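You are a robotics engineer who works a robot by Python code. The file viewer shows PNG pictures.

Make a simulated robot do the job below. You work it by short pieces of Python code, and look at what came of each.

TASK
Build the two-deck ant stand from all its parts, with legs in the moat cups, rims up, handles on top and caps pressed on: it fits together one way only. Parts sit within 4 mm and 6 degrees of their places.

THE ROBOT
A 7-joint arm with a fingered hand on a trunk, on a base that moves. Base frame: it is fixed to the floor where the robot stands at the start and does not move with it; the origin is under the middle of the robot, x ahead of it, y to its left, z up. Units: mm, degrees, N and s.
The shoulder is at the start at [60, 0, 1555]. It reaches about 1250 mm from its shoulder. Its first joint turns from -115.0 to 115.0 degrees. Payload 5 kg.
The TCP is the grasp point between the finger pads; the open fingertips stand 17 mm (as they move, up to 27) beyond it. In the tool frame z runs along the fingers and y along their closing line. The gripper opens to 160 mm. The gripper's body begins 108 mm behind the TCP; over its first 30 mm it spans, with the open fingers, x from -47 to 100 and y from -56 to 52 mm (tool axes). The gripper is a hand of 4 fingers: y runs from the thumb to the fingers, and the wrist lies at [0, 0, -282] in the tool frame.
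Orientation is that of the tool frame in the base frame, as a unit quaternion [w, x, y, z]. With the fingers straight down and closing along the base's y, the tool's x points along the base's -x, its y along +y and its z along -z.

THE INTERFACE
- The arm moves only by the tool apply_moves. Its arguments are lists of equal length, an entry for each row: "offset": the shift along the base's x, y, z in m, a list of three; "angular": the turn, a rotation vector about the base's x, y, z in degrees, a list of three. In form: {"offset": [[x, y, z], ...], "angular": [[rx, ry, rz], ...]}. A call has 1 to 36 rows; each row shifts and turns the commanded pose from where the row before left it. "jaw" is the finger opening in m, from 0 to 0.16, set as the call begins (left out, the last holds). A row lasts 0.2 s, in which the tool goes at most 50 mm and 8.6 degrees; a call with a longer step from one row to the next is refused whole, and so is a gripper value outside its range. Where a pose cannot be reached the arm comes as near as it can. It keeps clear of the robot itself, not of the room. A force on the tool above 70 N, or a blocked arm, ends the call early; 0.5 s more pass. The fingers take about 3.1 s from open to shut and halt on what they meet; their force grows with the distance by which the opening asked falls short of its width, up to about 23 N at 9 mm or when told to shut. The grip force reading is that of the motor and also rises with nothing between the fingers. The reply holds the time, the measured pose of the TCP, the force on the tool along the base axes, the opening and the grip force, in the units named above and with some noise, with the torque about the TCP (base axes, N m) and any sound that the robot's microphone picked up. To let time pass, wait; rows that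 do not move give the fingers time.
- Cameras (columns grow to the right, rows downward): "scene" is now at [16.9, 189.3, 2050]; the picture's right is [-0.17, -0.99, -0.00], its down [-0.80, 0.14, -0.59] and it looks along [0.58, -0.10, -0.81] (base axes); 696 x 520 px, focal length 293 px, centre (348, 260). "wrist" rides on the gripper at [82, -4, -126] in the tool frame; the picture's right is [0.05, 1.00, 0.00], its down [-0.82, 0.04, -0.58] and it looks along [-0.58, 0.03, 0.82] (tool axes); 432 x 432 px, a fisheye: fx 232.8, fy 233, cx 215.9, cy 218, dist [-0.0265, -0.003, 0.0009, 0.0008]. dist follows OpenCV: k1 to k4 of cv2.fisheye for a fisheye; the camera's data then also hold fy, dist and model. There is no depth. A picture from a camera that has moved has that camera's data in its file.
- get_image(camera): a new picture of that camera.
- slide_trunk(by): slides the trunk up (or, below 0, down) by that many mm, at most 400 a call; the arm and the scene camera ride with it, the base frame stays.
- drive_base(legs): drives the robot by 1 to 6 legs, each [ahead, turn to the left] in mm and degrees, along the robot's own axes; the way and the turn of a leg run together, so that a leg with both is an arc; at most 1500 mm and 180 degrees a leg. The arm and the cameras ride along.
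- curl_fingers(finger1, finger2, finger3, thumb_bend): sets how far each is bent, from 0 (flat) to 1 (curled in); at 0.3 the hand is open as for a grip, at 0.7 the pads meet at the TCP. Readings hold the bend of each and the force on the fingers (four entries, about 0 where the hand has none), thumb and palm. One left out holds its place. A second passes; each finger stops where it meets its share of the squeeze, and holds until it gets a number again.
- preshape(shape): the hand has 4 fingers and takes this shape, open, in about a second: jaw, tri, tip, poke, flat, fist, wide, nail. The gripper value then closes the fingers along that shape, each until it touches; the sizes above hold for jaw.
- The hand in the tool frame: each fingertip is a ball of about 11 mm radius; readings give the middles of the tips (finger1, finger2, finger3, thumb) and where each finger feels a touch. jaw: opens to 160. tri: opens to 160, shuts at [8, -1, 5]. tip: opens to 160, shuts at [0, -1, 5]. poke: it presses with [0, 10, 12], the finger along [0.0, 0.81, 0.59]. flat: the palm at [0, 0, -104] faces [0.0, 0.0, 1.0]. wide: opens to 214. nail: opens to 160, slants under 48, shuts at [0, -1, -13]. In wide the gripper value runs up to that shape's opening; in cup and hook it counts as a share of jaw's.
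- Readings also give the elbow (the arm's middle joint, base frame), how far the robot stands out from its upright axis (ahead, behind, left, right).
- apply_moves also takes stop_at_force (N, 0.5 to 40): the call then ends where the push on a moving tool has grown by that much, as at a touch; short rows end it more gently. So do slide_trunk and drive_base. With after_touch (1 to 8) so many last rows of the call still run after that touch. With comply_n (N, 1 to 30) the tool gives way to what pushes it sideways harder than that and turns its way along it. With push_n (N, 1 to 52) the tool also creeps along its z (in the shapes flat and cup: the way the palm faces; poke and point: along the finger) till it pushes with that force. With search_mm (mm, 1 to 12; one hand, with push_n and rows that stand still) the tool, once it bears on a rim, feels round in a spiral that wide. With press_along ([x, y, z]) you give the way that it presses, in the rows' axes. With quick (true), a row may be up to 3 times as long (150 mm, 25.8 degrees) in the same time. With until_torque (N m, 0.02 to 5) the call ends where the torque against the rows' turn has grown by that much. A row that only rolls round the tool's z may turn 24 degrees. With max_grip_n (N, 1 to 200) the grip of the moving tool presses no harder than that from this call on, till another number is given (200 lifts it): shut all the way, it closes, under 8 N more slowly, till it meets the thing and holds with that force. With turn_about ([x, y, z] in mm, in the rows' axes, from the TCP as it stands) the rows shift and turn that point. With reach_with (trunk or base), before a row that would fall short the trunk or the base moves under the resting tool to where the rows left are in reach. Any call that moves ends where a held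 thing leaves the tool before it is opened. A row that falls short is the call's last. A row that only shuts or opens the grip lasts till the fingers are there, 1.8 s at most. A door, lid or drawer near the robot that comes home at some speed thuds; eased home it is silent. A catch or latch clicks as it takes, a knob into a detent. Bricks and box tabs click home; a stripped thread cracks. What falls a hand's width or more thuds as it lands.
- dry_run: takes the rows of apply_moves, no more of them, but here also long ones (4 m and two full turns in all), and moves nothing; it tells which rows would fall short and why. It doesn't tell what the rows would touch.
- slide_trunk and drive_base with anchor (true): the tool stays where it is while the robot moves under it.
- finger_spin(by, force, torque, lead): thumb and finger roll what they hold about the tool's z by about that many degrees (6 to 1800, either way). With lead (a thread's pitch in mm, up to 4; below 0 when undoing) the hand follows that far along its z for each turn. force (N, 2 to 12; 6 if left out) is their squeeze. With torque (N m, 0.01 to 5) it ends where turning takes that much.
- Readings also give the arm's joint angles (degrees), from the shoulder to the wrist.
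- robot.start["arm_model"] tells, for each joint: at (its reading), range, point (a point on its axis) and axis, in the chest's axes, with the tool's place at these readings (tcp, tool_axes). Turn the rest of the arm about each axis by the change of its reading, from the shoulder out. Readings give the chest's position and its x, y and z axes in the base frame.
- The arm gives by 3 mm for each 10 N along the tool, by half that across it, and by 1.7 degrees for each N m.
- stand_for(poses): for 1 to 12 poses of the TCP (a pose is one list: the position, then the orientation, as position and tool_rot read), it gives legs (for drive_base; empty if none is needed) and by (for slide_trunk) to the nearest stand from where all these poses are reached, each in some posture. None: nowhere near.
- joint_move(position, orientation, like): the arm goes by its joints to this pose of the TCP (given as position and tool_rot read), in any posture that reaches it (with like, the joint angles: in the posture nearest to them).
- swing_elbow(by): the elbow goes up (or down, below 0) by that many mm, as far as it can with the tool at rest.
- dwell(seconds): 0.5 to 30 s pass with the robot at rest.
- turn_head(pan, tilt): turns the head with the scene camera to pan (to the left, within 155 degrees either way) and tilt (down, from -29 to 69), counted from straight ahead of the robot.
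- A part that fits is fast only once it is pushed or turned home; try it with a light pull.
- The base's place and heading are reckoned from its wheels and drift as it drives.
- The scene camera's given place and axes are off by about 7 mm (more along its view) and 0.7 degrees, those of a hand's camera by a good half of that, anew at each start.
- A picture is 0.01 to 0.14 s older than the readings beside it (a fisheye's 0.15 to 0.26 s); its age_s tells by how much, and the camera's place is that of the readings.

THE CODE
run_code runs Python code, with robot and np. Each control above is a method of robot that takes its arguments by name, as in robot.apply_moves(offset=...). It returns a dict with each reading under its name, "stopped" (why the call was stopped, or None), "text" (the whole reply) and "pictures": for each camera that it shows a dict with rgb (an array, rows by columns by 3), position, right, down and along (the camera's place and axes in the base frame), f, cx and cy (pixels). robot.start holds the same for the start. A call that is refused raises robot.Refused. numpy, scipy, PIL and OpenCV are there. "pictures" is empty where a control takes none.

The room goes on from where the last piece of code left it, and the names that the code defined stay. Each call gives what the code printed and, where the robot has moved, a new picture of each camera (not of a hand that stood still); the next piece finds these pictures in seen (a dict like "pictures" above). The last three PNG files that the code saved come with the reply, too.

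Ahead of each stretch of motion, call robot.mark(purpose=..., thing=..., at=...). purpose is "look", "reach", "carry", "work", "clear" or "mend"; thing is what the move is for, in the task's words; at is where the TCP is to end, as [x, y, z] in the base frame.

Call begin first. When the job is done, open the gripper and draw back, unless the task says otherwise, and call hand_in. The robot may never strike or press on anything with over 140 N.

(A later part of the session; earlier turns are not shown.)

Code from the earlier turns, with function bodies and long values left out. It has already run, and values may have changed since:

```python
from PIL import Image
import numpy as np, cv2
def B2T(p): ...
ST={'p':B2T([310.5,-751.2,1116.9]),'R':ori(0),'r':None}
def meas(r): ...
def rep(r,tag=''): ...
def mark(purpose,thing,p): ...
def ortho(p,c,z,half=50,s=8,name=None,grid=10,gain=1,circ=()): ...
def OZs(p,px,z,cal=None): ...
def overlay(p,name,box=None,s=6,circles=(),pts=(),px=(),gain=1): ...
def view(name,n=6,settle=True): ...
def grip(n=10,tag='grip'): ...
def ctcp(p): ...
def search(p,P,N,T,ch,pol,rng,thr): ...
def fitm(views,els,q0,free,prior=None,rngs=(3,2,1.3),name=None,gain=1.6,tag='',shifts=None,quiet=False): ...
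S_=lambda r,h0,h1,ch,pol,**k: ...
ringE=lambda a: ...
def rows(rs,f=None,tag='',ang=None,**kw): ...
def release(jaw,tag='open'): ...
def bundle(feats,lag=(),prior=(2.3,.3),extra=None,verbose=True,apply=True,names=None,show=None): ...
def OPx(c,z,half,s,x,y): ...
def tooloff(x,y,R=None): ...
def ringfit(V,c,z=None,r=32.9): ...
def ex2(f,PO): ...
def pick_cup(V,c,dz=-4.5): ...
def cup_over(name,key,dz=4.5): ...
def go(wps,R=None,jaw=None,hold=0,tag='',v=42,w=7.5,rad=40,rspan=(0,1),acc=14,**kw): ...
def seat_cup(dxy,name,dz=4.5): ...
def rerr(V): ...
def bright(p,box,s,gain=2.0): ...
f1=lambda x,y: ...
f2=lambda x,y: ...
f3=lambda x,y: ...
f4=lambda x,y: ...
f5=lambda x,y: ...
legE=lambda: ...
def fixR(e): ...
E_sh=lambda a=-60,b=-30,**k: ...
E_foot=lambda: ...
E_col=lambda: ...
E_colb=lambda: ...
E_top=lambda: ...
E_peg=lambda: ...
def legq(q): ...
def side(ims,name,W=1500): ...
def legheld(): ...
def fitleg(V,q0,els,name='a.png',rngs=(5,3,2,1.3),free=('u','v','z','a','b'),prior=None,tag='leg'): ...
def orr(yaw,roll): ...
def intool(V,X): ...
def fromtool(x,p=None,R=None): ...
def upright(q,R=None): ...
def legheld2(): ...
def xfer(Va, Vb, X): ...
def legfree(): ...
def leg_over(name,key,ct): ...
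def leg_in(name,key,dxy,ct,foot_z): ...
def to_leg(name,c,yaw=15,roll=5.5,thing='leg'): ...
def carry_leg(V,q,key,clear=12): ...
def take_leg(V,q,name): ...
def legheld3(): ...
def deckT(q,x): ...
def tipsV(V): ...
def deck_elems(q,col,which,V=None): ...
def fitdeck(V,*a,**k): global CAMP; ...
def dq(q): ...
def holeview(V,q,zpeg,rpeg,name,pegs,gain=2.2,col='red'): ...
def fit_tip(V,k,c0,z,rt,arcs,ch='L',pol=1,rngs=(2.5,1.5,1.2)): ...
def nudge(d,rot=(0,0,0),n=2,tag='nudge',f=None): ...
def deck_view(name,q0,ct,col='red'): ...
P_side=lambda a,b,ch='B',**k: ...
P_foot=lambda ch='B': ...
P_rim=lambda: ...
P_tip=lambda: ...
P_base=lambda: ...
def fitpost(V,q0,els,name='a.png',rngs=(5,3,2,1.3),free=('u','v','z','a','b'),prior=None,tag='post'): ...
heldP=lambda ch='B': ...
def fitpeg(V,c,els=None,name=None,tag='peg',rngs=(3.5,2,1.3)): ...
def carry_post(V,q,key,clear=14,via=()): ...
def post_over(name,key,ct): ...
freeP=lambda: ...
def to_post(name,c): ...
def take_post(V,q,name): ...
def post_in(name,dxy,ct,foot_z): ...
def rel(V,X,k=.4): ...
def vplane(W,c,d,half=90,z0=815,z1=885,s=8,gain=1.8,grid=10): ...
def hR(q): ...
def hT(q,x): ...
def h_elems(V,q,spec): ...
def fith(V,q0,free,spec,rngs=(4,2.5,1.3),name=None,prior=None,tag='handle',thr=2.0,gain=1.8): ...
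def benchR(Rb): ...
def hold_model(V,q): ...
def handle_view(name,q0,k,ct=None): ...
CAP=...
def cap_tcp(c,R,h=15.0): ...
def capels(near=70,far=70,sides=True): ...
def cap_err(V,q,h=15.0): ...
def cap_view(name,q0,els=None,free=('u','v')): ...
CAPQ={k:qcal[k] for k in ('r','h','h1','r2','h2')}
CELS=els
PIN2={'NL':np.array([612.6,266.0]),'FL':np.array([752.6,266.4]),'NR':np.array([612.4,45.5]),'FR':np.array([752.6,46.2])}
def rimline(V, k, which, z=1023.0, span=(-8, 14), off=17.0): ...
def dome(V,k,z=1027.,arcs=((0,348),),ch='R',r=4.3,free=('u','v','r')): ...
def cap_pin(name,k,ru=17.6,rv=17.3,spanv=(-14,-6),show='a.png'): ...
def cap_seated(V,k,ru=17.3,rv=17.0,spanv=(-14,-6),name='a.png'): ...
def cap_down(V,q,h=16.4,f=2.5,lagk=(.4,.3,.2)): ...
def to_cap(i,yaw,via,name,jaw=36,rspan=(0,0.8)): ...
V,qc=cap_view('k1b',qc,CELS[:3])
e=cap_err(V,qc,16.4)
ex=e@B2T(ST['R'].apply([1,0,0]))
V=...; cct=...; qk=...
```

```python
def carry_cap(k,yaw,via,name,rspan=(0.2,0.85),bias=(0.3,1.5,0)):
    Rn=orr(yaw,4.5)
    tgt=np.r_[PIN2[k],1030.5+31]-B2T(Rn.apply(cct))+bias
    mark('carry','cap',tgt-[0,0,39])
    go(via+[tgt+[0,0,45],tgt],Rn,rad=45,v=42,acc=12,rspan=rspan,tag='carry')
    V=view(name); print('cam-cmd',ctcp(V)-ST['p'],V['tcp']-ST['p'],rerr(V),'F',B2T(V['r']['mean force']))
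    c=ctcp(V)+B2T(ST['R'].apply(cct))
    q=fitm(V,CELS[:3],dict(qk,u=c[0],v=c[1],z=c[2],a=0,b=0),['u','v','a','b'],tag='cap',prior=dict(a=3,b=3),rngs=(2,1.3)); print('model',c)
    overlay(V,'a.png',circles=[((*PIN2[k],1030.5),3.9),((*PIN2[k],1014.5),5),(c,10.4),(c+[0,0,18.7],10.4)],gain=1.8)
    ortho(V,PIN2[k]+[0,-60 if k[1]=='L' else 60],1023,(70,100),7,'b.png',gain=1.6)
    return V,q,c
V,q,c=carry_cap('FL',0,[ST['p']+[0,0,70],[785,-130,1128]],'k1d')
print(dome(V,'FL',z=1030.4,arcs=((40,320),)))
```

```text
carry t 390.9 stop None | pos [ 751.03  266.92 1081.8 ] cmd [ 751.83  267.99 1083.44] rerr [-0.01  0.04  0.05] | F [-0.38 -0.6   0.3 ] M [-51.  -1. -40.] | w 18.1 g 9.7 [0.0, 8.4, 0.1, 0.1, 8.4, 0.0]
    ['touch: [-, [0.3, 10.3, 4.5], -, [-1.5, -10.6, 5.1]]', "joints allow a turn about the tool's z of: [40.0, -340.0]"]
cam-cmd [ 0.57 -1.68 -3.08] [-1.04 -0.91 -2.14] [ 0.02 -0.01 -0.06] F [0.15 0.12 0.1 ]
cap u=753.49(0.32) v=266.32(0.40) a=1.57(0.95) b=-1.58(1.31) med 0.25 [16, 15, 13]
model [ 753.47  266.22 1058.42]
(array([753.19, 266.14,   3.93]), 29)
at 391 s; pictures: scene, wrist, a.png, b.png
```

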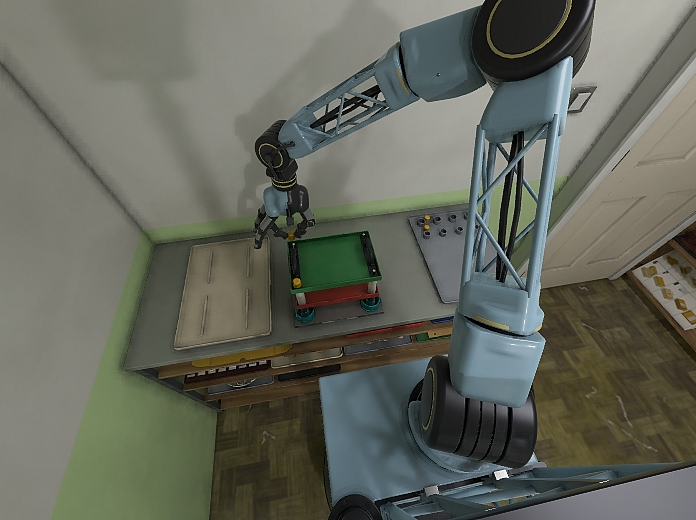

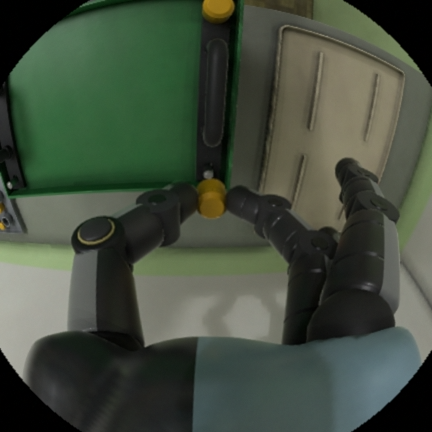

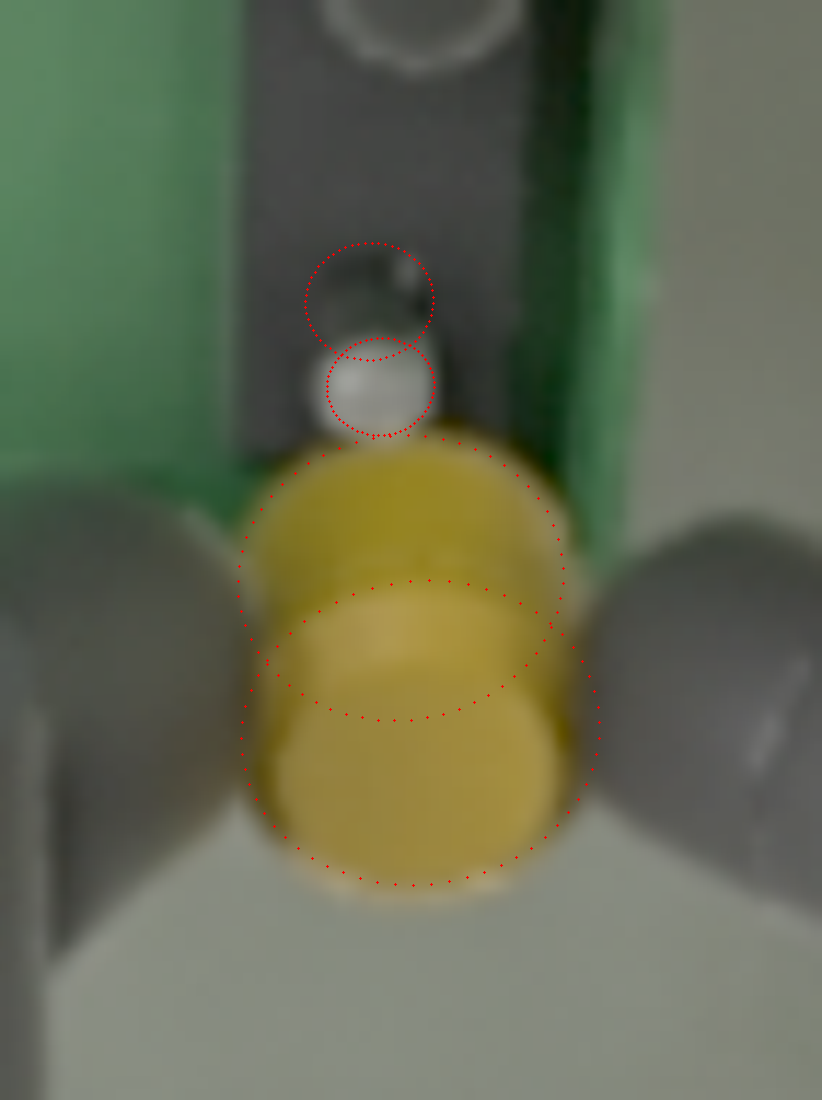

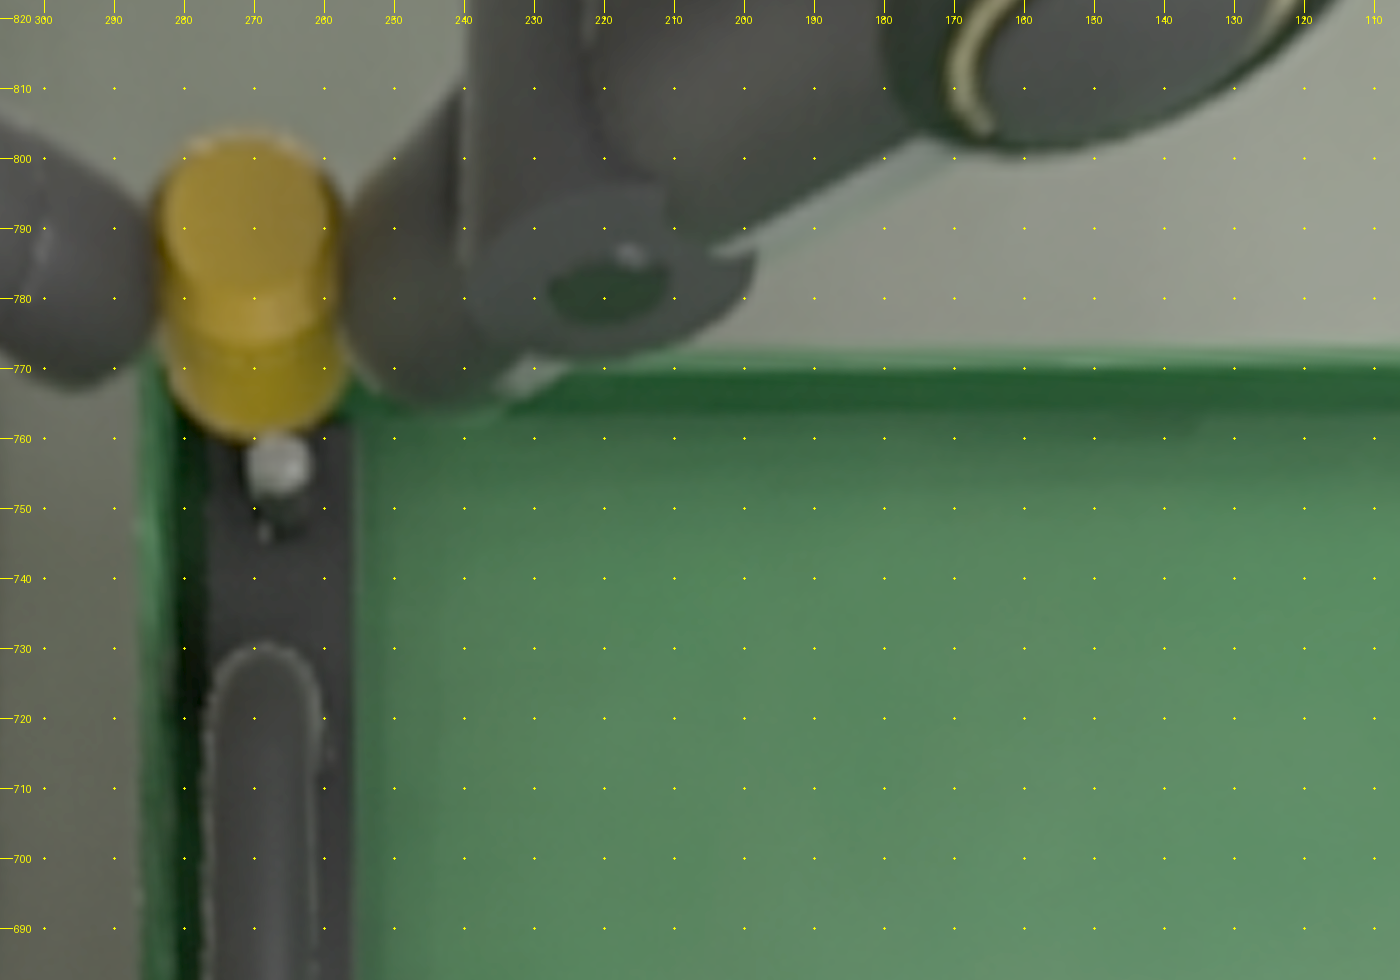

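```python
def plateline(V,k,span=(6,26),z=1014.5):
    c=PIN2[k]; su=1 if k[0]=='F' else -1; sv=1 if k[1]=='L' else -1
    s=np.arange(span[0],span[1]+.1,1.); N=np.array([0,-sv,0.]); T=np.array([-su,0,0.]); d=11.
    for rng in (3,1.5):
        m,n,ok=search(V,np.r_[c,z]+N*d+np.outer(s,T),np.tile(N,(len(s),1)),np.tile(T,(len(s),1)),'G',1,rng,3)
        dd=(OZs(V,m[ok],z)[:,:2]-c)@N[:2]; d=np.median(dd)
    return c[1]-sv*d,np.std(dd),int(ok.sum())
def refs(V,k):
    if k[0]=='F': a=rimline(V,k,'u',span=(75,115)); b=rimline(V,k,'v',span=(12,36)); p=plateline(V,k,(12,28))
    else: a=rimline(V,k,'u'); b=rimline(V,k,'v',span=(-14,-6)); p=plateline(V,k,(-11,-7))
    print('refs',np.round(a,2),np.round(b,2),np.round(p,2)); return np.array([a[0],b[0],p[0]])
def low_check(name,k,ref0,pin0,usep=True):
    V=view(name); c=ctcp(V)+B2T(ST['R'].apply(cct))
    q=fitm(V,CELS[:3],dict(qk,u=c[0],v=c[1],z=c[2],a=0,b=0),['u','v','a','b'],gain=1.5,tag='cap',prior=dict(a=3,b=3),rngs=(2,1.3),name='a.png')
    d=refs(V,k)-ref0; pin=pin0+[d[0],(d[1]+d[2])/2 if usep else d[1]]
    off=pin-(dq(q)[:2]+c[:2])/2; print('model',c,'d',d,'pin',pin,'pin-cap',off,'F',B2T(V['r']['mean force'])); return V,c,off
ref0=refs(V,'FL'); pin0=dome(V,'FL',z=1030.4,arcs=((40,320),))[0][:2]
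rows([[-0.3,0.1,-7]]*2+[[0,0,-5],[0,0,-4],[0,0,-2.3]],f=3,tag='sink')
V,c,off=low_check('k1e','FL',ref0,pin0)
```

```text
refs [770.     0.17  41.  ] [283.71   0.48  17.  ] [255.93   0.08  17.  ]
sink t 393.0 stop None | pos [ 751.33  265.14 1056.5 ] cmd [ 751.23  268.19 1058.14] rerr [-0.01  0.04  0.05] | F [-0.88 -0.2  -0.3 ] M [-4. 20. 40.] | w 17.8 g 10.1 [0.0, 8.5, 0.0, 0.0, 8.3, 0.0]
    ['touch: [-, [-0.6, 10.6, 6.0], -, [-0.8, -10.2, 5.7]]', "joints allow a turn about the tool's z of: [40.0, -340.0]"]
cap u=753.28(0.22) v=265.84(0.29) a=1.54(0.75) b=0.59(1.03) med 0.19 [16, 16, 13]
refs [771.5    0.17  41.  ] [284.52   0.14  22.  ] [256.46   0.15  17.  ]
model [ 753.26  265.69 1035.27] d [1.5  0.81 0.52] pin [754.69 266.81] pin-cap [1.42 1.04] F [-0.15 -0.13 -0.17]
at 394 s; pictures: scene, wrist, a.png
```

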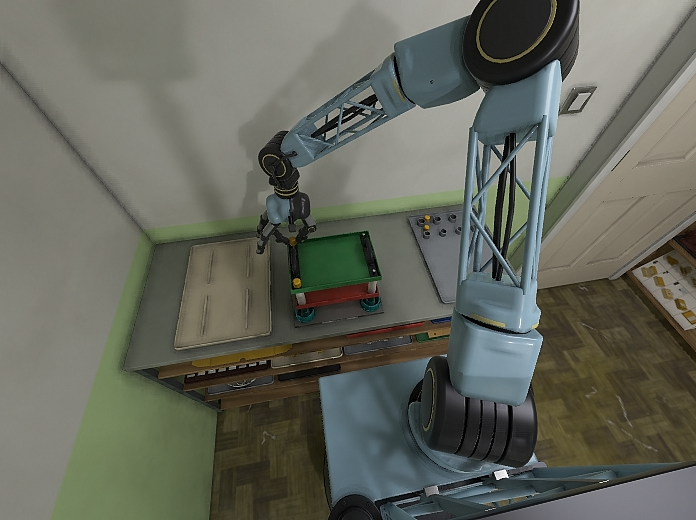

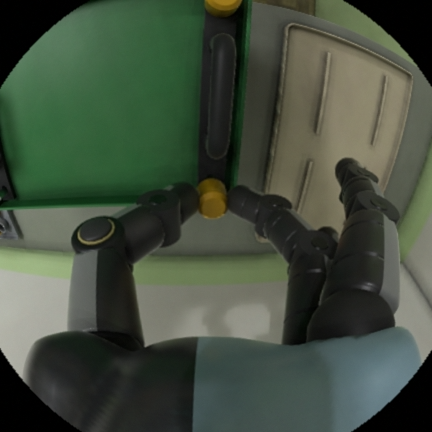

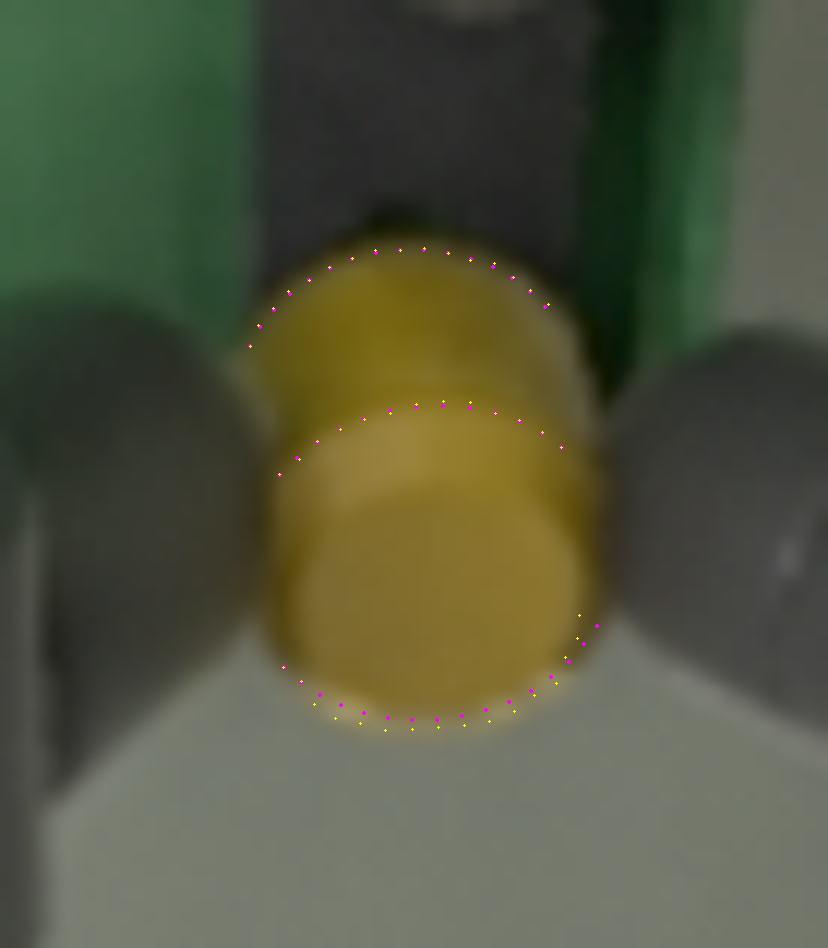

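```python
rows([[0.85,0.9,-1.6]],tag='sink')
V,c,off=low_check('k1f','FL',ref0,pin0); print(ctcp(V)-ST['p'],V['tcp']-ST['p'])
```

```text
sink t 394.2 stop None | pos [ 750.9   266.59 1055.9 ] cmd [ 752.08  269.09 1056.54] rerr [-0.01  0.04  0.05] | F [ 0.23 -0.56 -0.5 ] M [-37. -19.  20.] | w 17.8 g 10.8 [0.0, 8.4, 0.1, 0.1, 8.4, 0.0]
    ['touch: [-, [0.3, 11.4, 5.4], -, [-0.4, -9.9, 5.4]]', "joints allow a turn about the tool's z of: [40.0, -340.0]"]
cap u=752.05(0.24) v=267.19(0.31) a=2.01(0.80) b=0.76(1.11) med 0.21 [16, 16, 13]
refs [769.21   0.11  41.  ] [284.54   0.12  24.  ] [256.36   0.08  17.  ]
model [ 752.13  267.11 1033.22] d [-0.79  0.83  0.43] pin [752.4  266.77] pin-cap [ 0.31 -0.38] F [ 0.14  0.25 -0.04]
[-1.02 -1.89 -1.38] [-0.98 -2.46 -0.74]
at 395 s; pictures: scene, wrist, a.png
```

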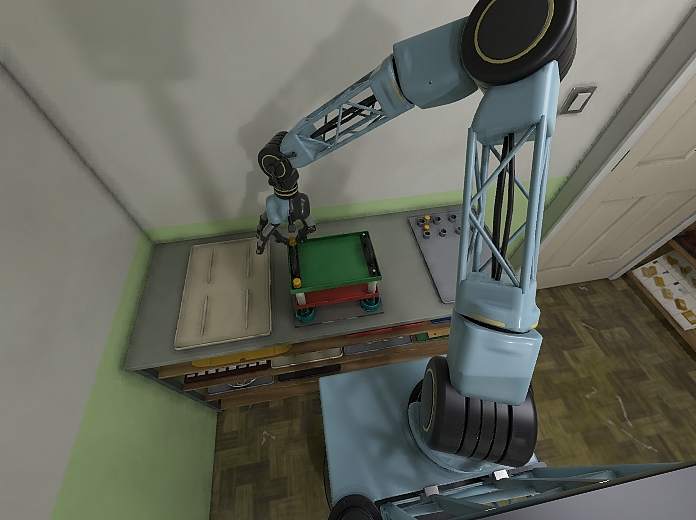

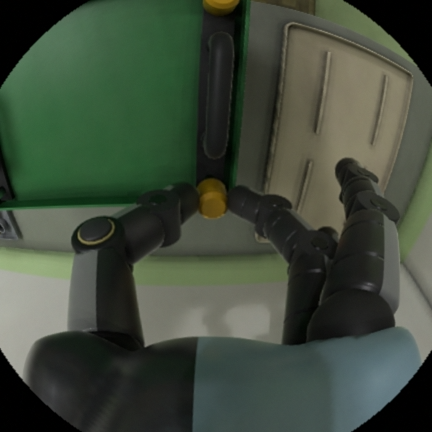

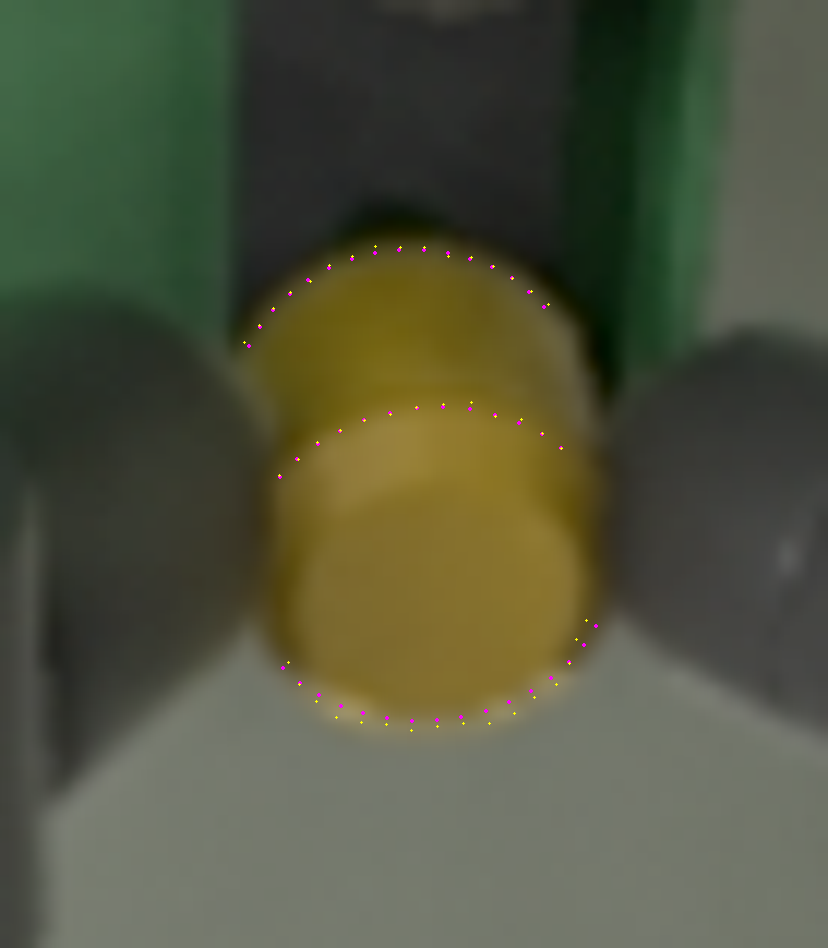

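```python
def press_cap(k,name,f=15):
    mark('work','cap',ST['p']+[0,0,13])
    release(30)
    V=view(name); print('F',B2T(V['r']['mean force']))
    c=ctcp(V)+B2T(ST['R'].apply(cct))
    q=fitm(V,CELS[:3]+[S_('r',2,16,'yel',-1,n=8)],dict(qk,u=c[0],v=c[1],z=1016,a=0,b=0),['z','v'],gain=1.5,tag='cap dropped',rngs=(5,3,2,1.3),name='a.png')
    if not 1012<q['z']<1019: print('not down'); return V
    up=1061.5-ctcp(V)[2]
    rows([[0,-0.2,up*.3],[0,-0.2,up*.4],[0,0,up*.3]],tag='rise')
    r=robot.apply_moves(offset=[[0,0,0]],angular=[[0,0,0]],jaw=0.0,max_grip_n=20); ST['r']=r; rep(r,'shut')
    lag=meas(r)[0][2]-ST['p'][2]
    r=rows([[0,0,-1.5]]*2+[[0,0,-1]]*14,f=f,tag='press'); return V
r=rows([[0.2,-0.2,-1]]+[[0,0,-0.8]]*3+[[0,0,-1.3]]*6,f=3,tag='onto pin')
if not r['stopped']: V=press_cap('FL','k1g')
```

```text
onto pin t 397.0 stop None | pos [ 750.55  267.22 1044.6 ] cmd [ 752.28  268.89 1045.34] rerr [-0.01  0.04  0.05] | F [-0.21  0.47  0.5 ] M [-66. -25. -30.] | w 17.1 g 10.3 [0.0, 8.9, 0.0, 0.1, 9.1, 0.0]
    ['touch: [-, [0.5, 10.8, 5.8], -, [-1.0, -11.1, 4.8]]', "joints allow a turn about the tool's z of: [40.0, -340.0]"]
open t 398.5 stop None | pos [ 750.67  267.15 1044.6 ] cmd [ 752.28  268.89 1045.34] rerr [-0.01  0.04  0.05] | F [-0.4   0.42  0.6 ] M [-16.  27.  40.] | w 30.6 g 0.1 [0.0, 0.0, 0.0, 0.1, 0.0, 0.1]
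    ['mean force: [-0.04, -0.17, 0.08]', "joints allow a turn about the tool's z of: [40.0, -340.0]"]
F [-0.12 -0.18 -0.35]
cap dropped z=1014.74(0.36) v=265.96(0.21) med 0.58 [16, 16, 13, 15]
rise t 400.1 stop None | pos [ 750.87  265.35 1061.7 ] cmd [ 752.28  268.49 1062.03] rerr [-0.01  0.04  0.05] | F [-0.37 -0.19 -0.2 ] M [-14.  17.  10.] | w 31.1 g 0.0 [0.0, 0.0, 0.1, 0.1, 0.1, 0.0]
    ["joints allow a turn about the tool's z of: [40.0, -340.0]"]
shut t 402.0 stop None | pos [ 750.85  265.45 1061.7 ] cmd [ 752.28  268.49 1062.03] rerr [-0.01  0.04  0.05] | F [ 0.79  0.59 -0.6 ] M [17. 14.  0.] | w 0.0 g 19.4 [0.0, 0.0, 0.0, 0.1, 0.0, 0.0]
    ['mean force: [0.11, 0.06, 0.18]', "joints allow a turn about the tool's z of: [40.0, -340.0]"]
press t 404.6 stop stopped in row 11: the force on the tool changed by as much as was asked; the commanded pose now lies on the row's line, as far along as the tool got | pos [ 751.72  266.57 1058.6 ] cmd [ 752.28  268.49 1058.6 ] rerr [-0.01  0.04  0.05] | F [ 0.23 -0.56  3.3 ] M [31. -3.  0.] | w 0.0 g 5.1 [0.0, 0.0, 0.0, 0.0, 0.0, 0.0]
    ["joints allow a turn about the tool's z of: [40.0, -340.0]", 'heard: snap', "stopped in row 11: the force on the tool changed by as much as was asked; the commanded pose now lies on the row's line, as far along as the tool got"]
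at 405 s; pictures: scene, wrist, a.png
```

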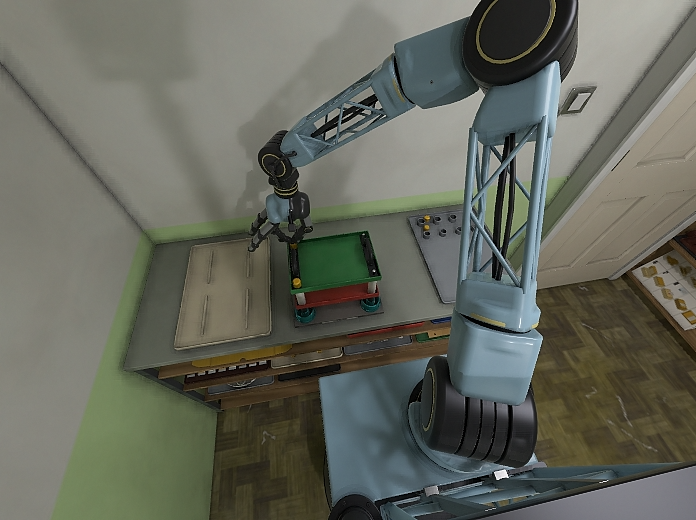

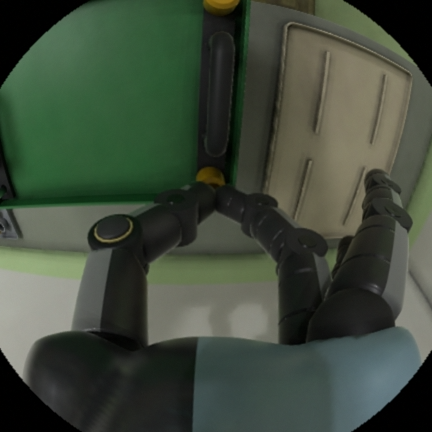

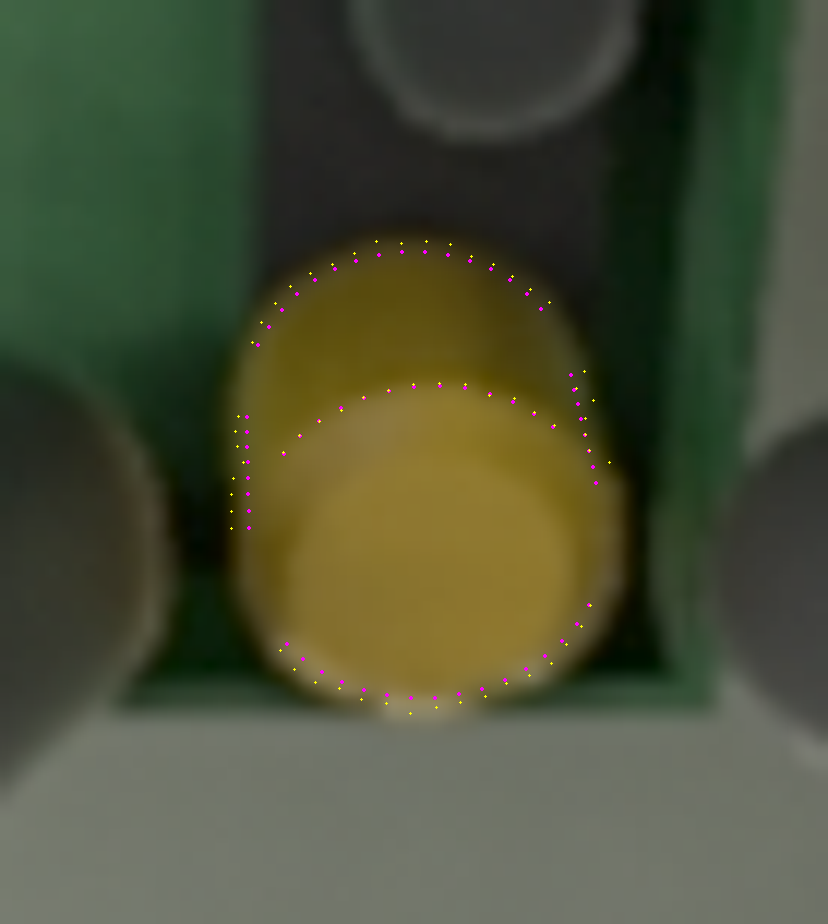

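```python
ST['p'][2]-=0.8
V,qc=to_cap(2,0,[ST['p']+[0,0,52],[860,-110,1110]],'k2a',jaw=32)
ortho(V,(925,-270),843,(75,70),7,'b.png',gain=1.5,circ=[(941.5,-245.5,16),(941,-314,16),(956.5,-275.3,10.5),(903.7,-255.2,10.5),(871,-245,14.5),(871,-314,14.5)])
print(tipsV(V))
```

```text
to cap t 409.0 stop None | pos [ 903.2  -256.16  884.2 ] cmd [ 904.5  -253.01  886.19] rerr [-0.02  0.15  0.16] | F [0.47 0.62 0.3 ] M [-22.   5. -10.] | w 31.5 g 0.1 [0.0, 0.0, 0.0, 0.0, 0.0, 0.0]
    ["joints allow a turn about the tool's z of: [90.0, -280.0]"]
cam-cmd [-0.96 -3.95 -0.39] [-1.38 -3.27 -1.59] [-0.08  0.08  0.03]
cap u=905.34(0.14) v=-255.85(0.17) med 0.22 [16, 16, 13, 16]
err [  1.8    2.09 -40.61]
[[ 874.01 -133.68  910.22]
 [ 902.92 -230.22  881.16]
 [ 933.71 -136.49  907.91]
 [ 903.05 -283.91  880.22]]
at 409 s; pictures: scene, wrist, a.png, b.png
```

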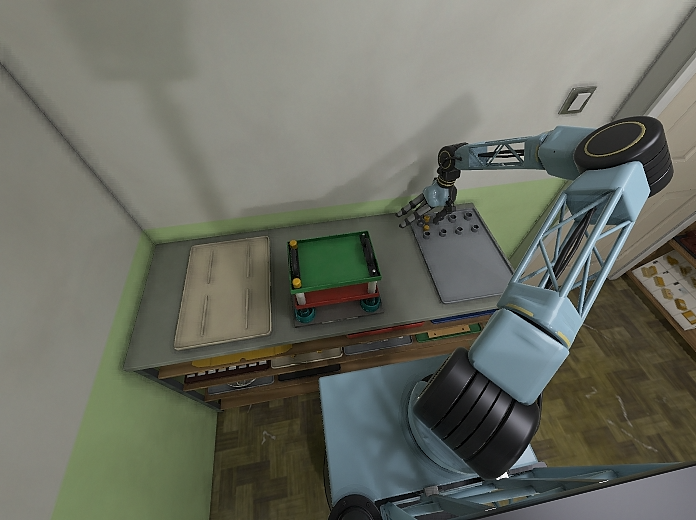

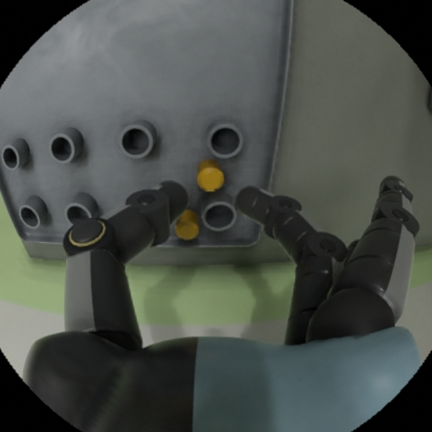

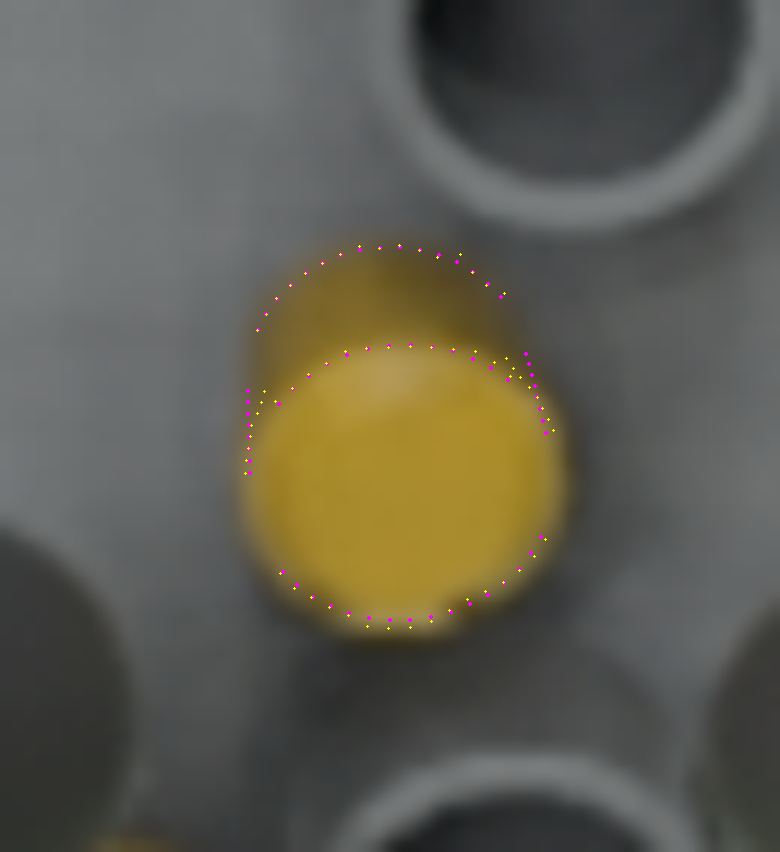

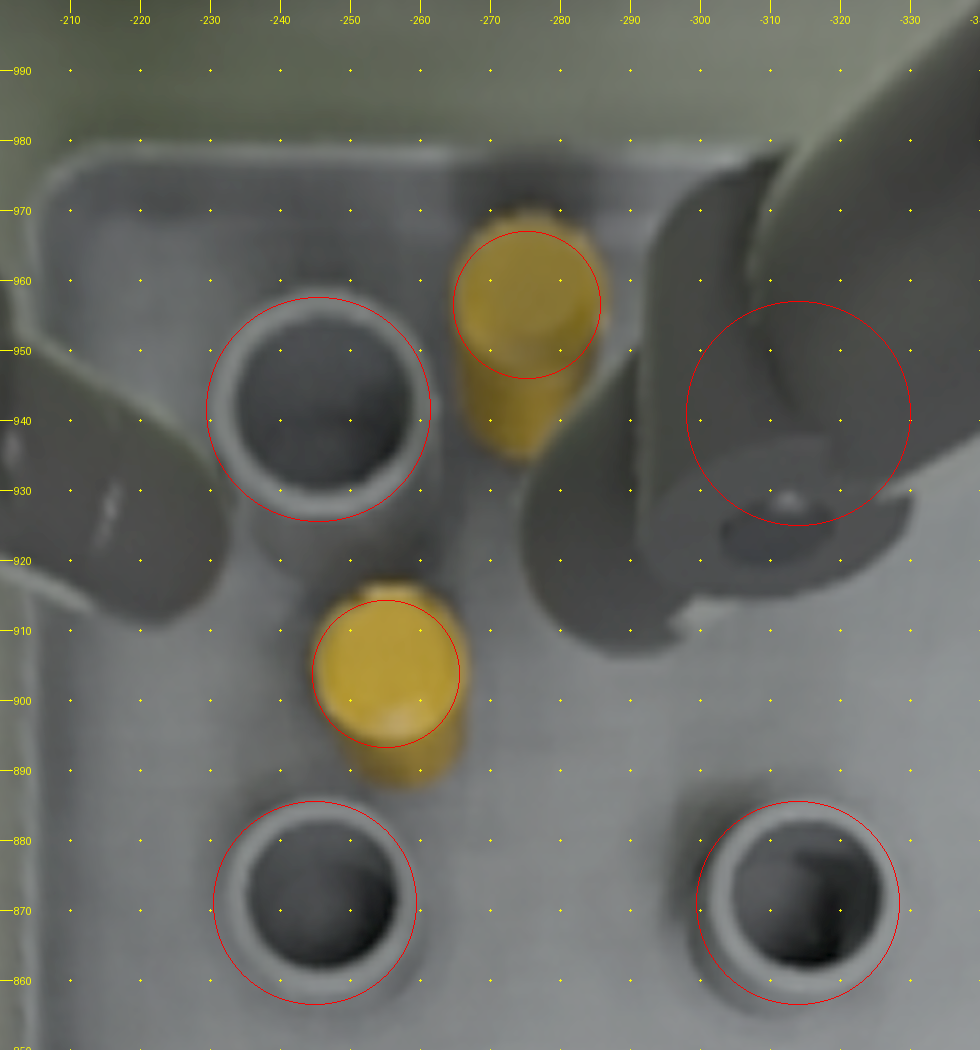

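```python
r=cap_down(V,qc,h=16.8,lagk=(.6,.15,.1))
V,qc=cap_view('k2b',qc,CELS[:3])
e=cap_err(V,qc,16.4); ex=e@B2T(ST['R'].apply([1,0,0])); print('err',e,'along x',ex)
if abs(ex)<1.5 and abs(e[2])<1.6:
    grip(10)
    V=view('k2c'); qk=fitm(V,CELS,dict(qc),['u','v','a','b'],name='a.png',gain=1.3,tag='cap',prior=dict(a=5,b=5),rngs=(2,1.3)); cct=intool(V,dq(qk)); print('in tool',cct,ctcp(V),V['tcp'])
ortho(V,(940,-270),843,(60,70),7,'b.png',gain=1.5,circ=[(941.5,-245.5,16),(941,-314,16),(956.5,-275.3,10.5)])
```

```text
down t 411.9 stop None | pos [ 904.97 -254.02  845.3 ] cmd [ 905.6  -251.46  845.88] rerr [-0.01  0.04  0.05] | F [ 0.08 -0.8   0.5 ] M [-17. -14.   0.] | w 31.5 g 0.1 [0.0, 0.0, 0.0, 0.0, 0.3, 0.1]
    ['touch: [-, -, -, [-2.8, -32.2, 19.1]]', "joints allow a turn about the tool's z of: [90.0, -280.0]"]
cam-cmd [-0.31 -2.38 -1.18] [-0.58 -2.34 -0.68] [-0.02  0.09  0.04] [-0.1, 0.28, 0.59]
cap u=904.45(0.11) v=-254.97(0.17) med 0.08 [16, 16, 13]
in tool [ 0.84 -2.79 21.05] err [-0.84 -0.14 -0.91]
err [-0.84 -0.14  0.49] along x 0.8417972994167258
grip t 413.9 stop None | pos [ 905.09 -254.09  844.9 ] cmd [ 905.6  -251.46  845.88] rerr [-0.01  0.04  0.05] | F [-0.46  0.2   0.2 ] M [-26.  25.   0.] | w 17.8 g 10.1 [0.0, 8.8, 0.0, 0.1, 9.7, 0.0]
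    ['mean force: [-0.19, -0.07, 0.6]', 'touch: [-, [-1.3, 10.3, 4.5], -, [-0.5, -13.0, 5.5]]', "joints allow a turn about the tool's z of: [90.0, -280.0]"]
    tips [[29.4, 113.3, -5.9], [0.4, 18.3, 5.2], [-29.6, 108.8, -3.1], [0.3, -22.1, 3.6]]
cap u=904.84(0.21) v=-254.80(0.29) a=0.25(0.66) b=-2.16(1.06) med 0.19 [16, 16, 13, 11]
in tool [ 0.43 -2.31 20.8 ] [ 905.27 -254.13  844.41] [ 905.09 -254.09  844.9 ]
at 414 s; pictures: scene, wrist, a.png, b.png
```

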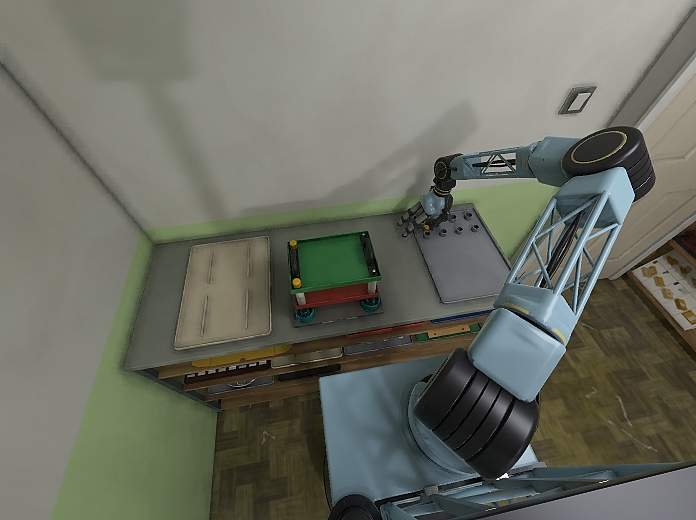

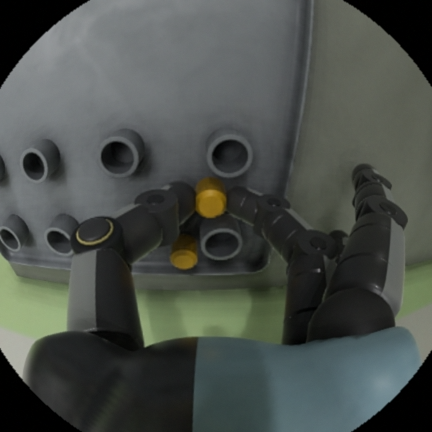

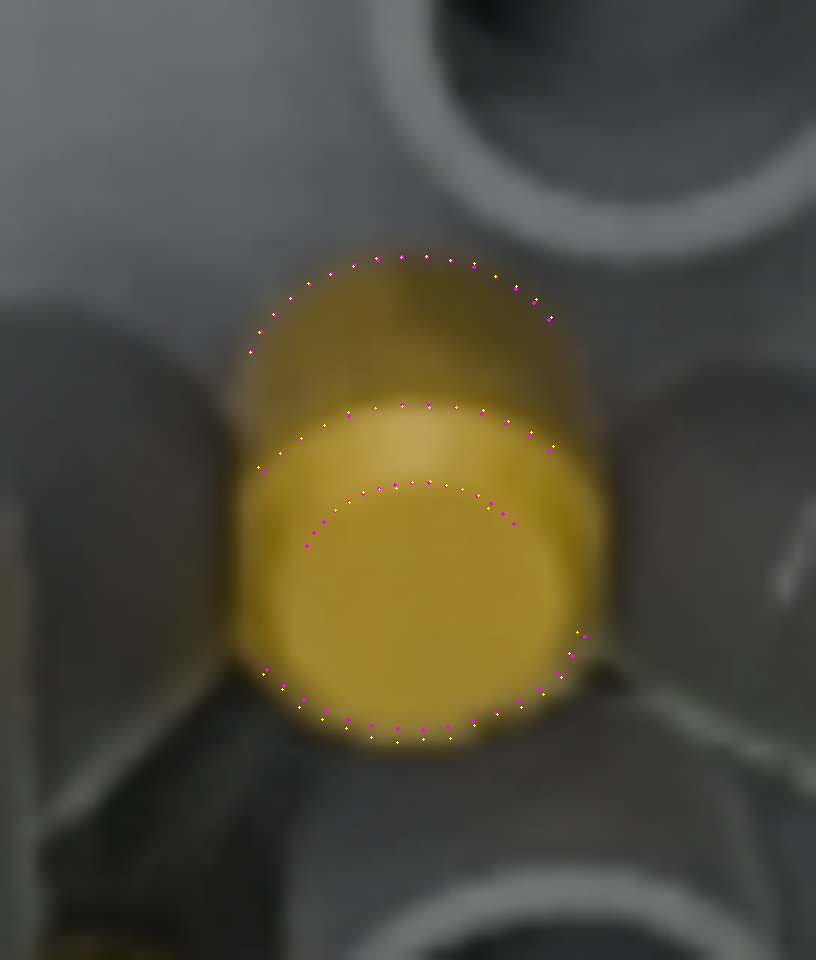

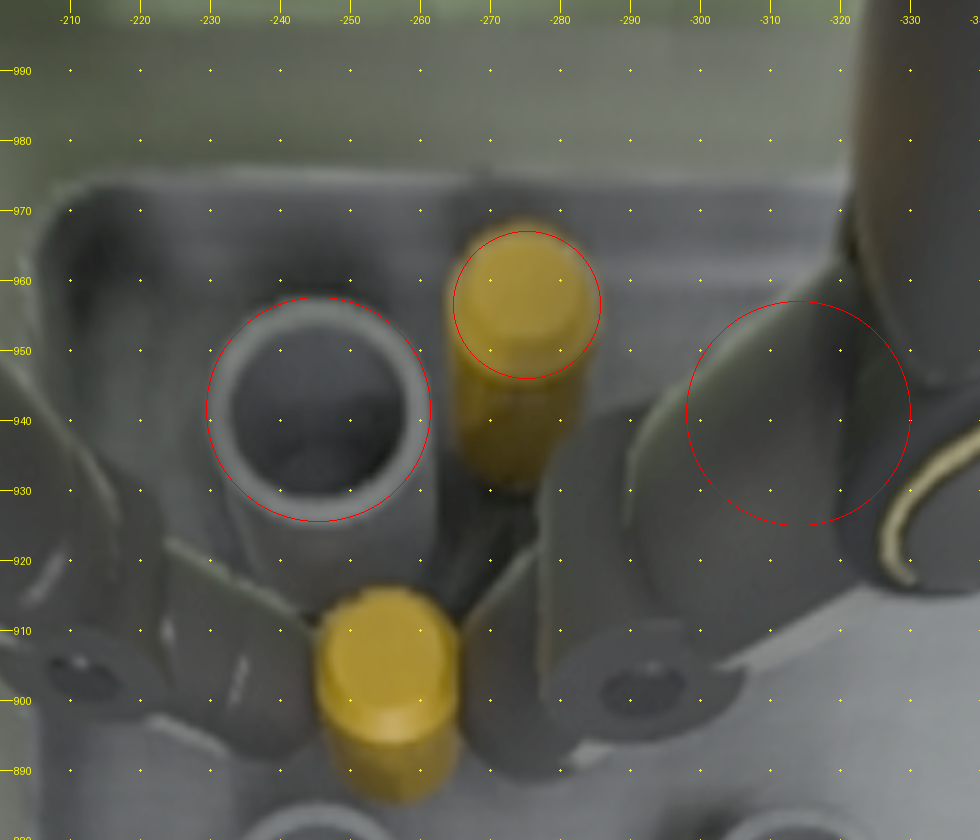

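```python
cct=cct+[-0.27,0,0.5]
V,q,c=carry_cap('NR',0,[ST['p']+[0,0,70],[820,-190,1128]],'k2d',bias=(0.3,2.2,-2))
print(dome(V,'NR',z=1030.4,arcs=((40,320),)))
ref0=refs(V,'NR'); pin0=dome(V,'NR',z=1030.4,arcs=((40,320),))[0][:2]; print(pin0-dq(q)[:2])
```

```text
carry t 418.7 stop None | pos [ 611.38   46.1  1080.2 ] cmd [ 612.86   48.33 1080.91] rerr [-0.02  0.15  0.05] | F [ 0.38 -0.32  0.5 ] M [ 26. -25. -10.] | w 17.6 g 10.5 [0.0, 8.7, 0.0, 0.0, 8.7, 0.0]
    ['touch: [-, [-0.2, 9.4, 4.8], -, [-0.3, -11.6, 3.4]]', "joints allow a turn about the tool's z of: [60.0, -340.0]"]
cam-cmd [-0.49 -1.68 -0.66] [-1.74 -1.99 -0.41] [-0.    0.13  0.02] F [ 0.04 -0.09 -0.1 ]
cap u=612.41(0.24) v=46.36(0.27) a=1.17(0.75) b=-0.49(1.09) med 0.24 [16, 16, 13]
model [ 612.21   46.02 1058.84]
(array([611.56,  46.59,   3.43]), 29)
refs [595.63   0.19  23.  ] [29.89  0.23  9.  ] [57.95  0.13  5.  ]
[-0.86  0.23]
at 419 s; pictures: scene, wrist, a.png, b.png
```

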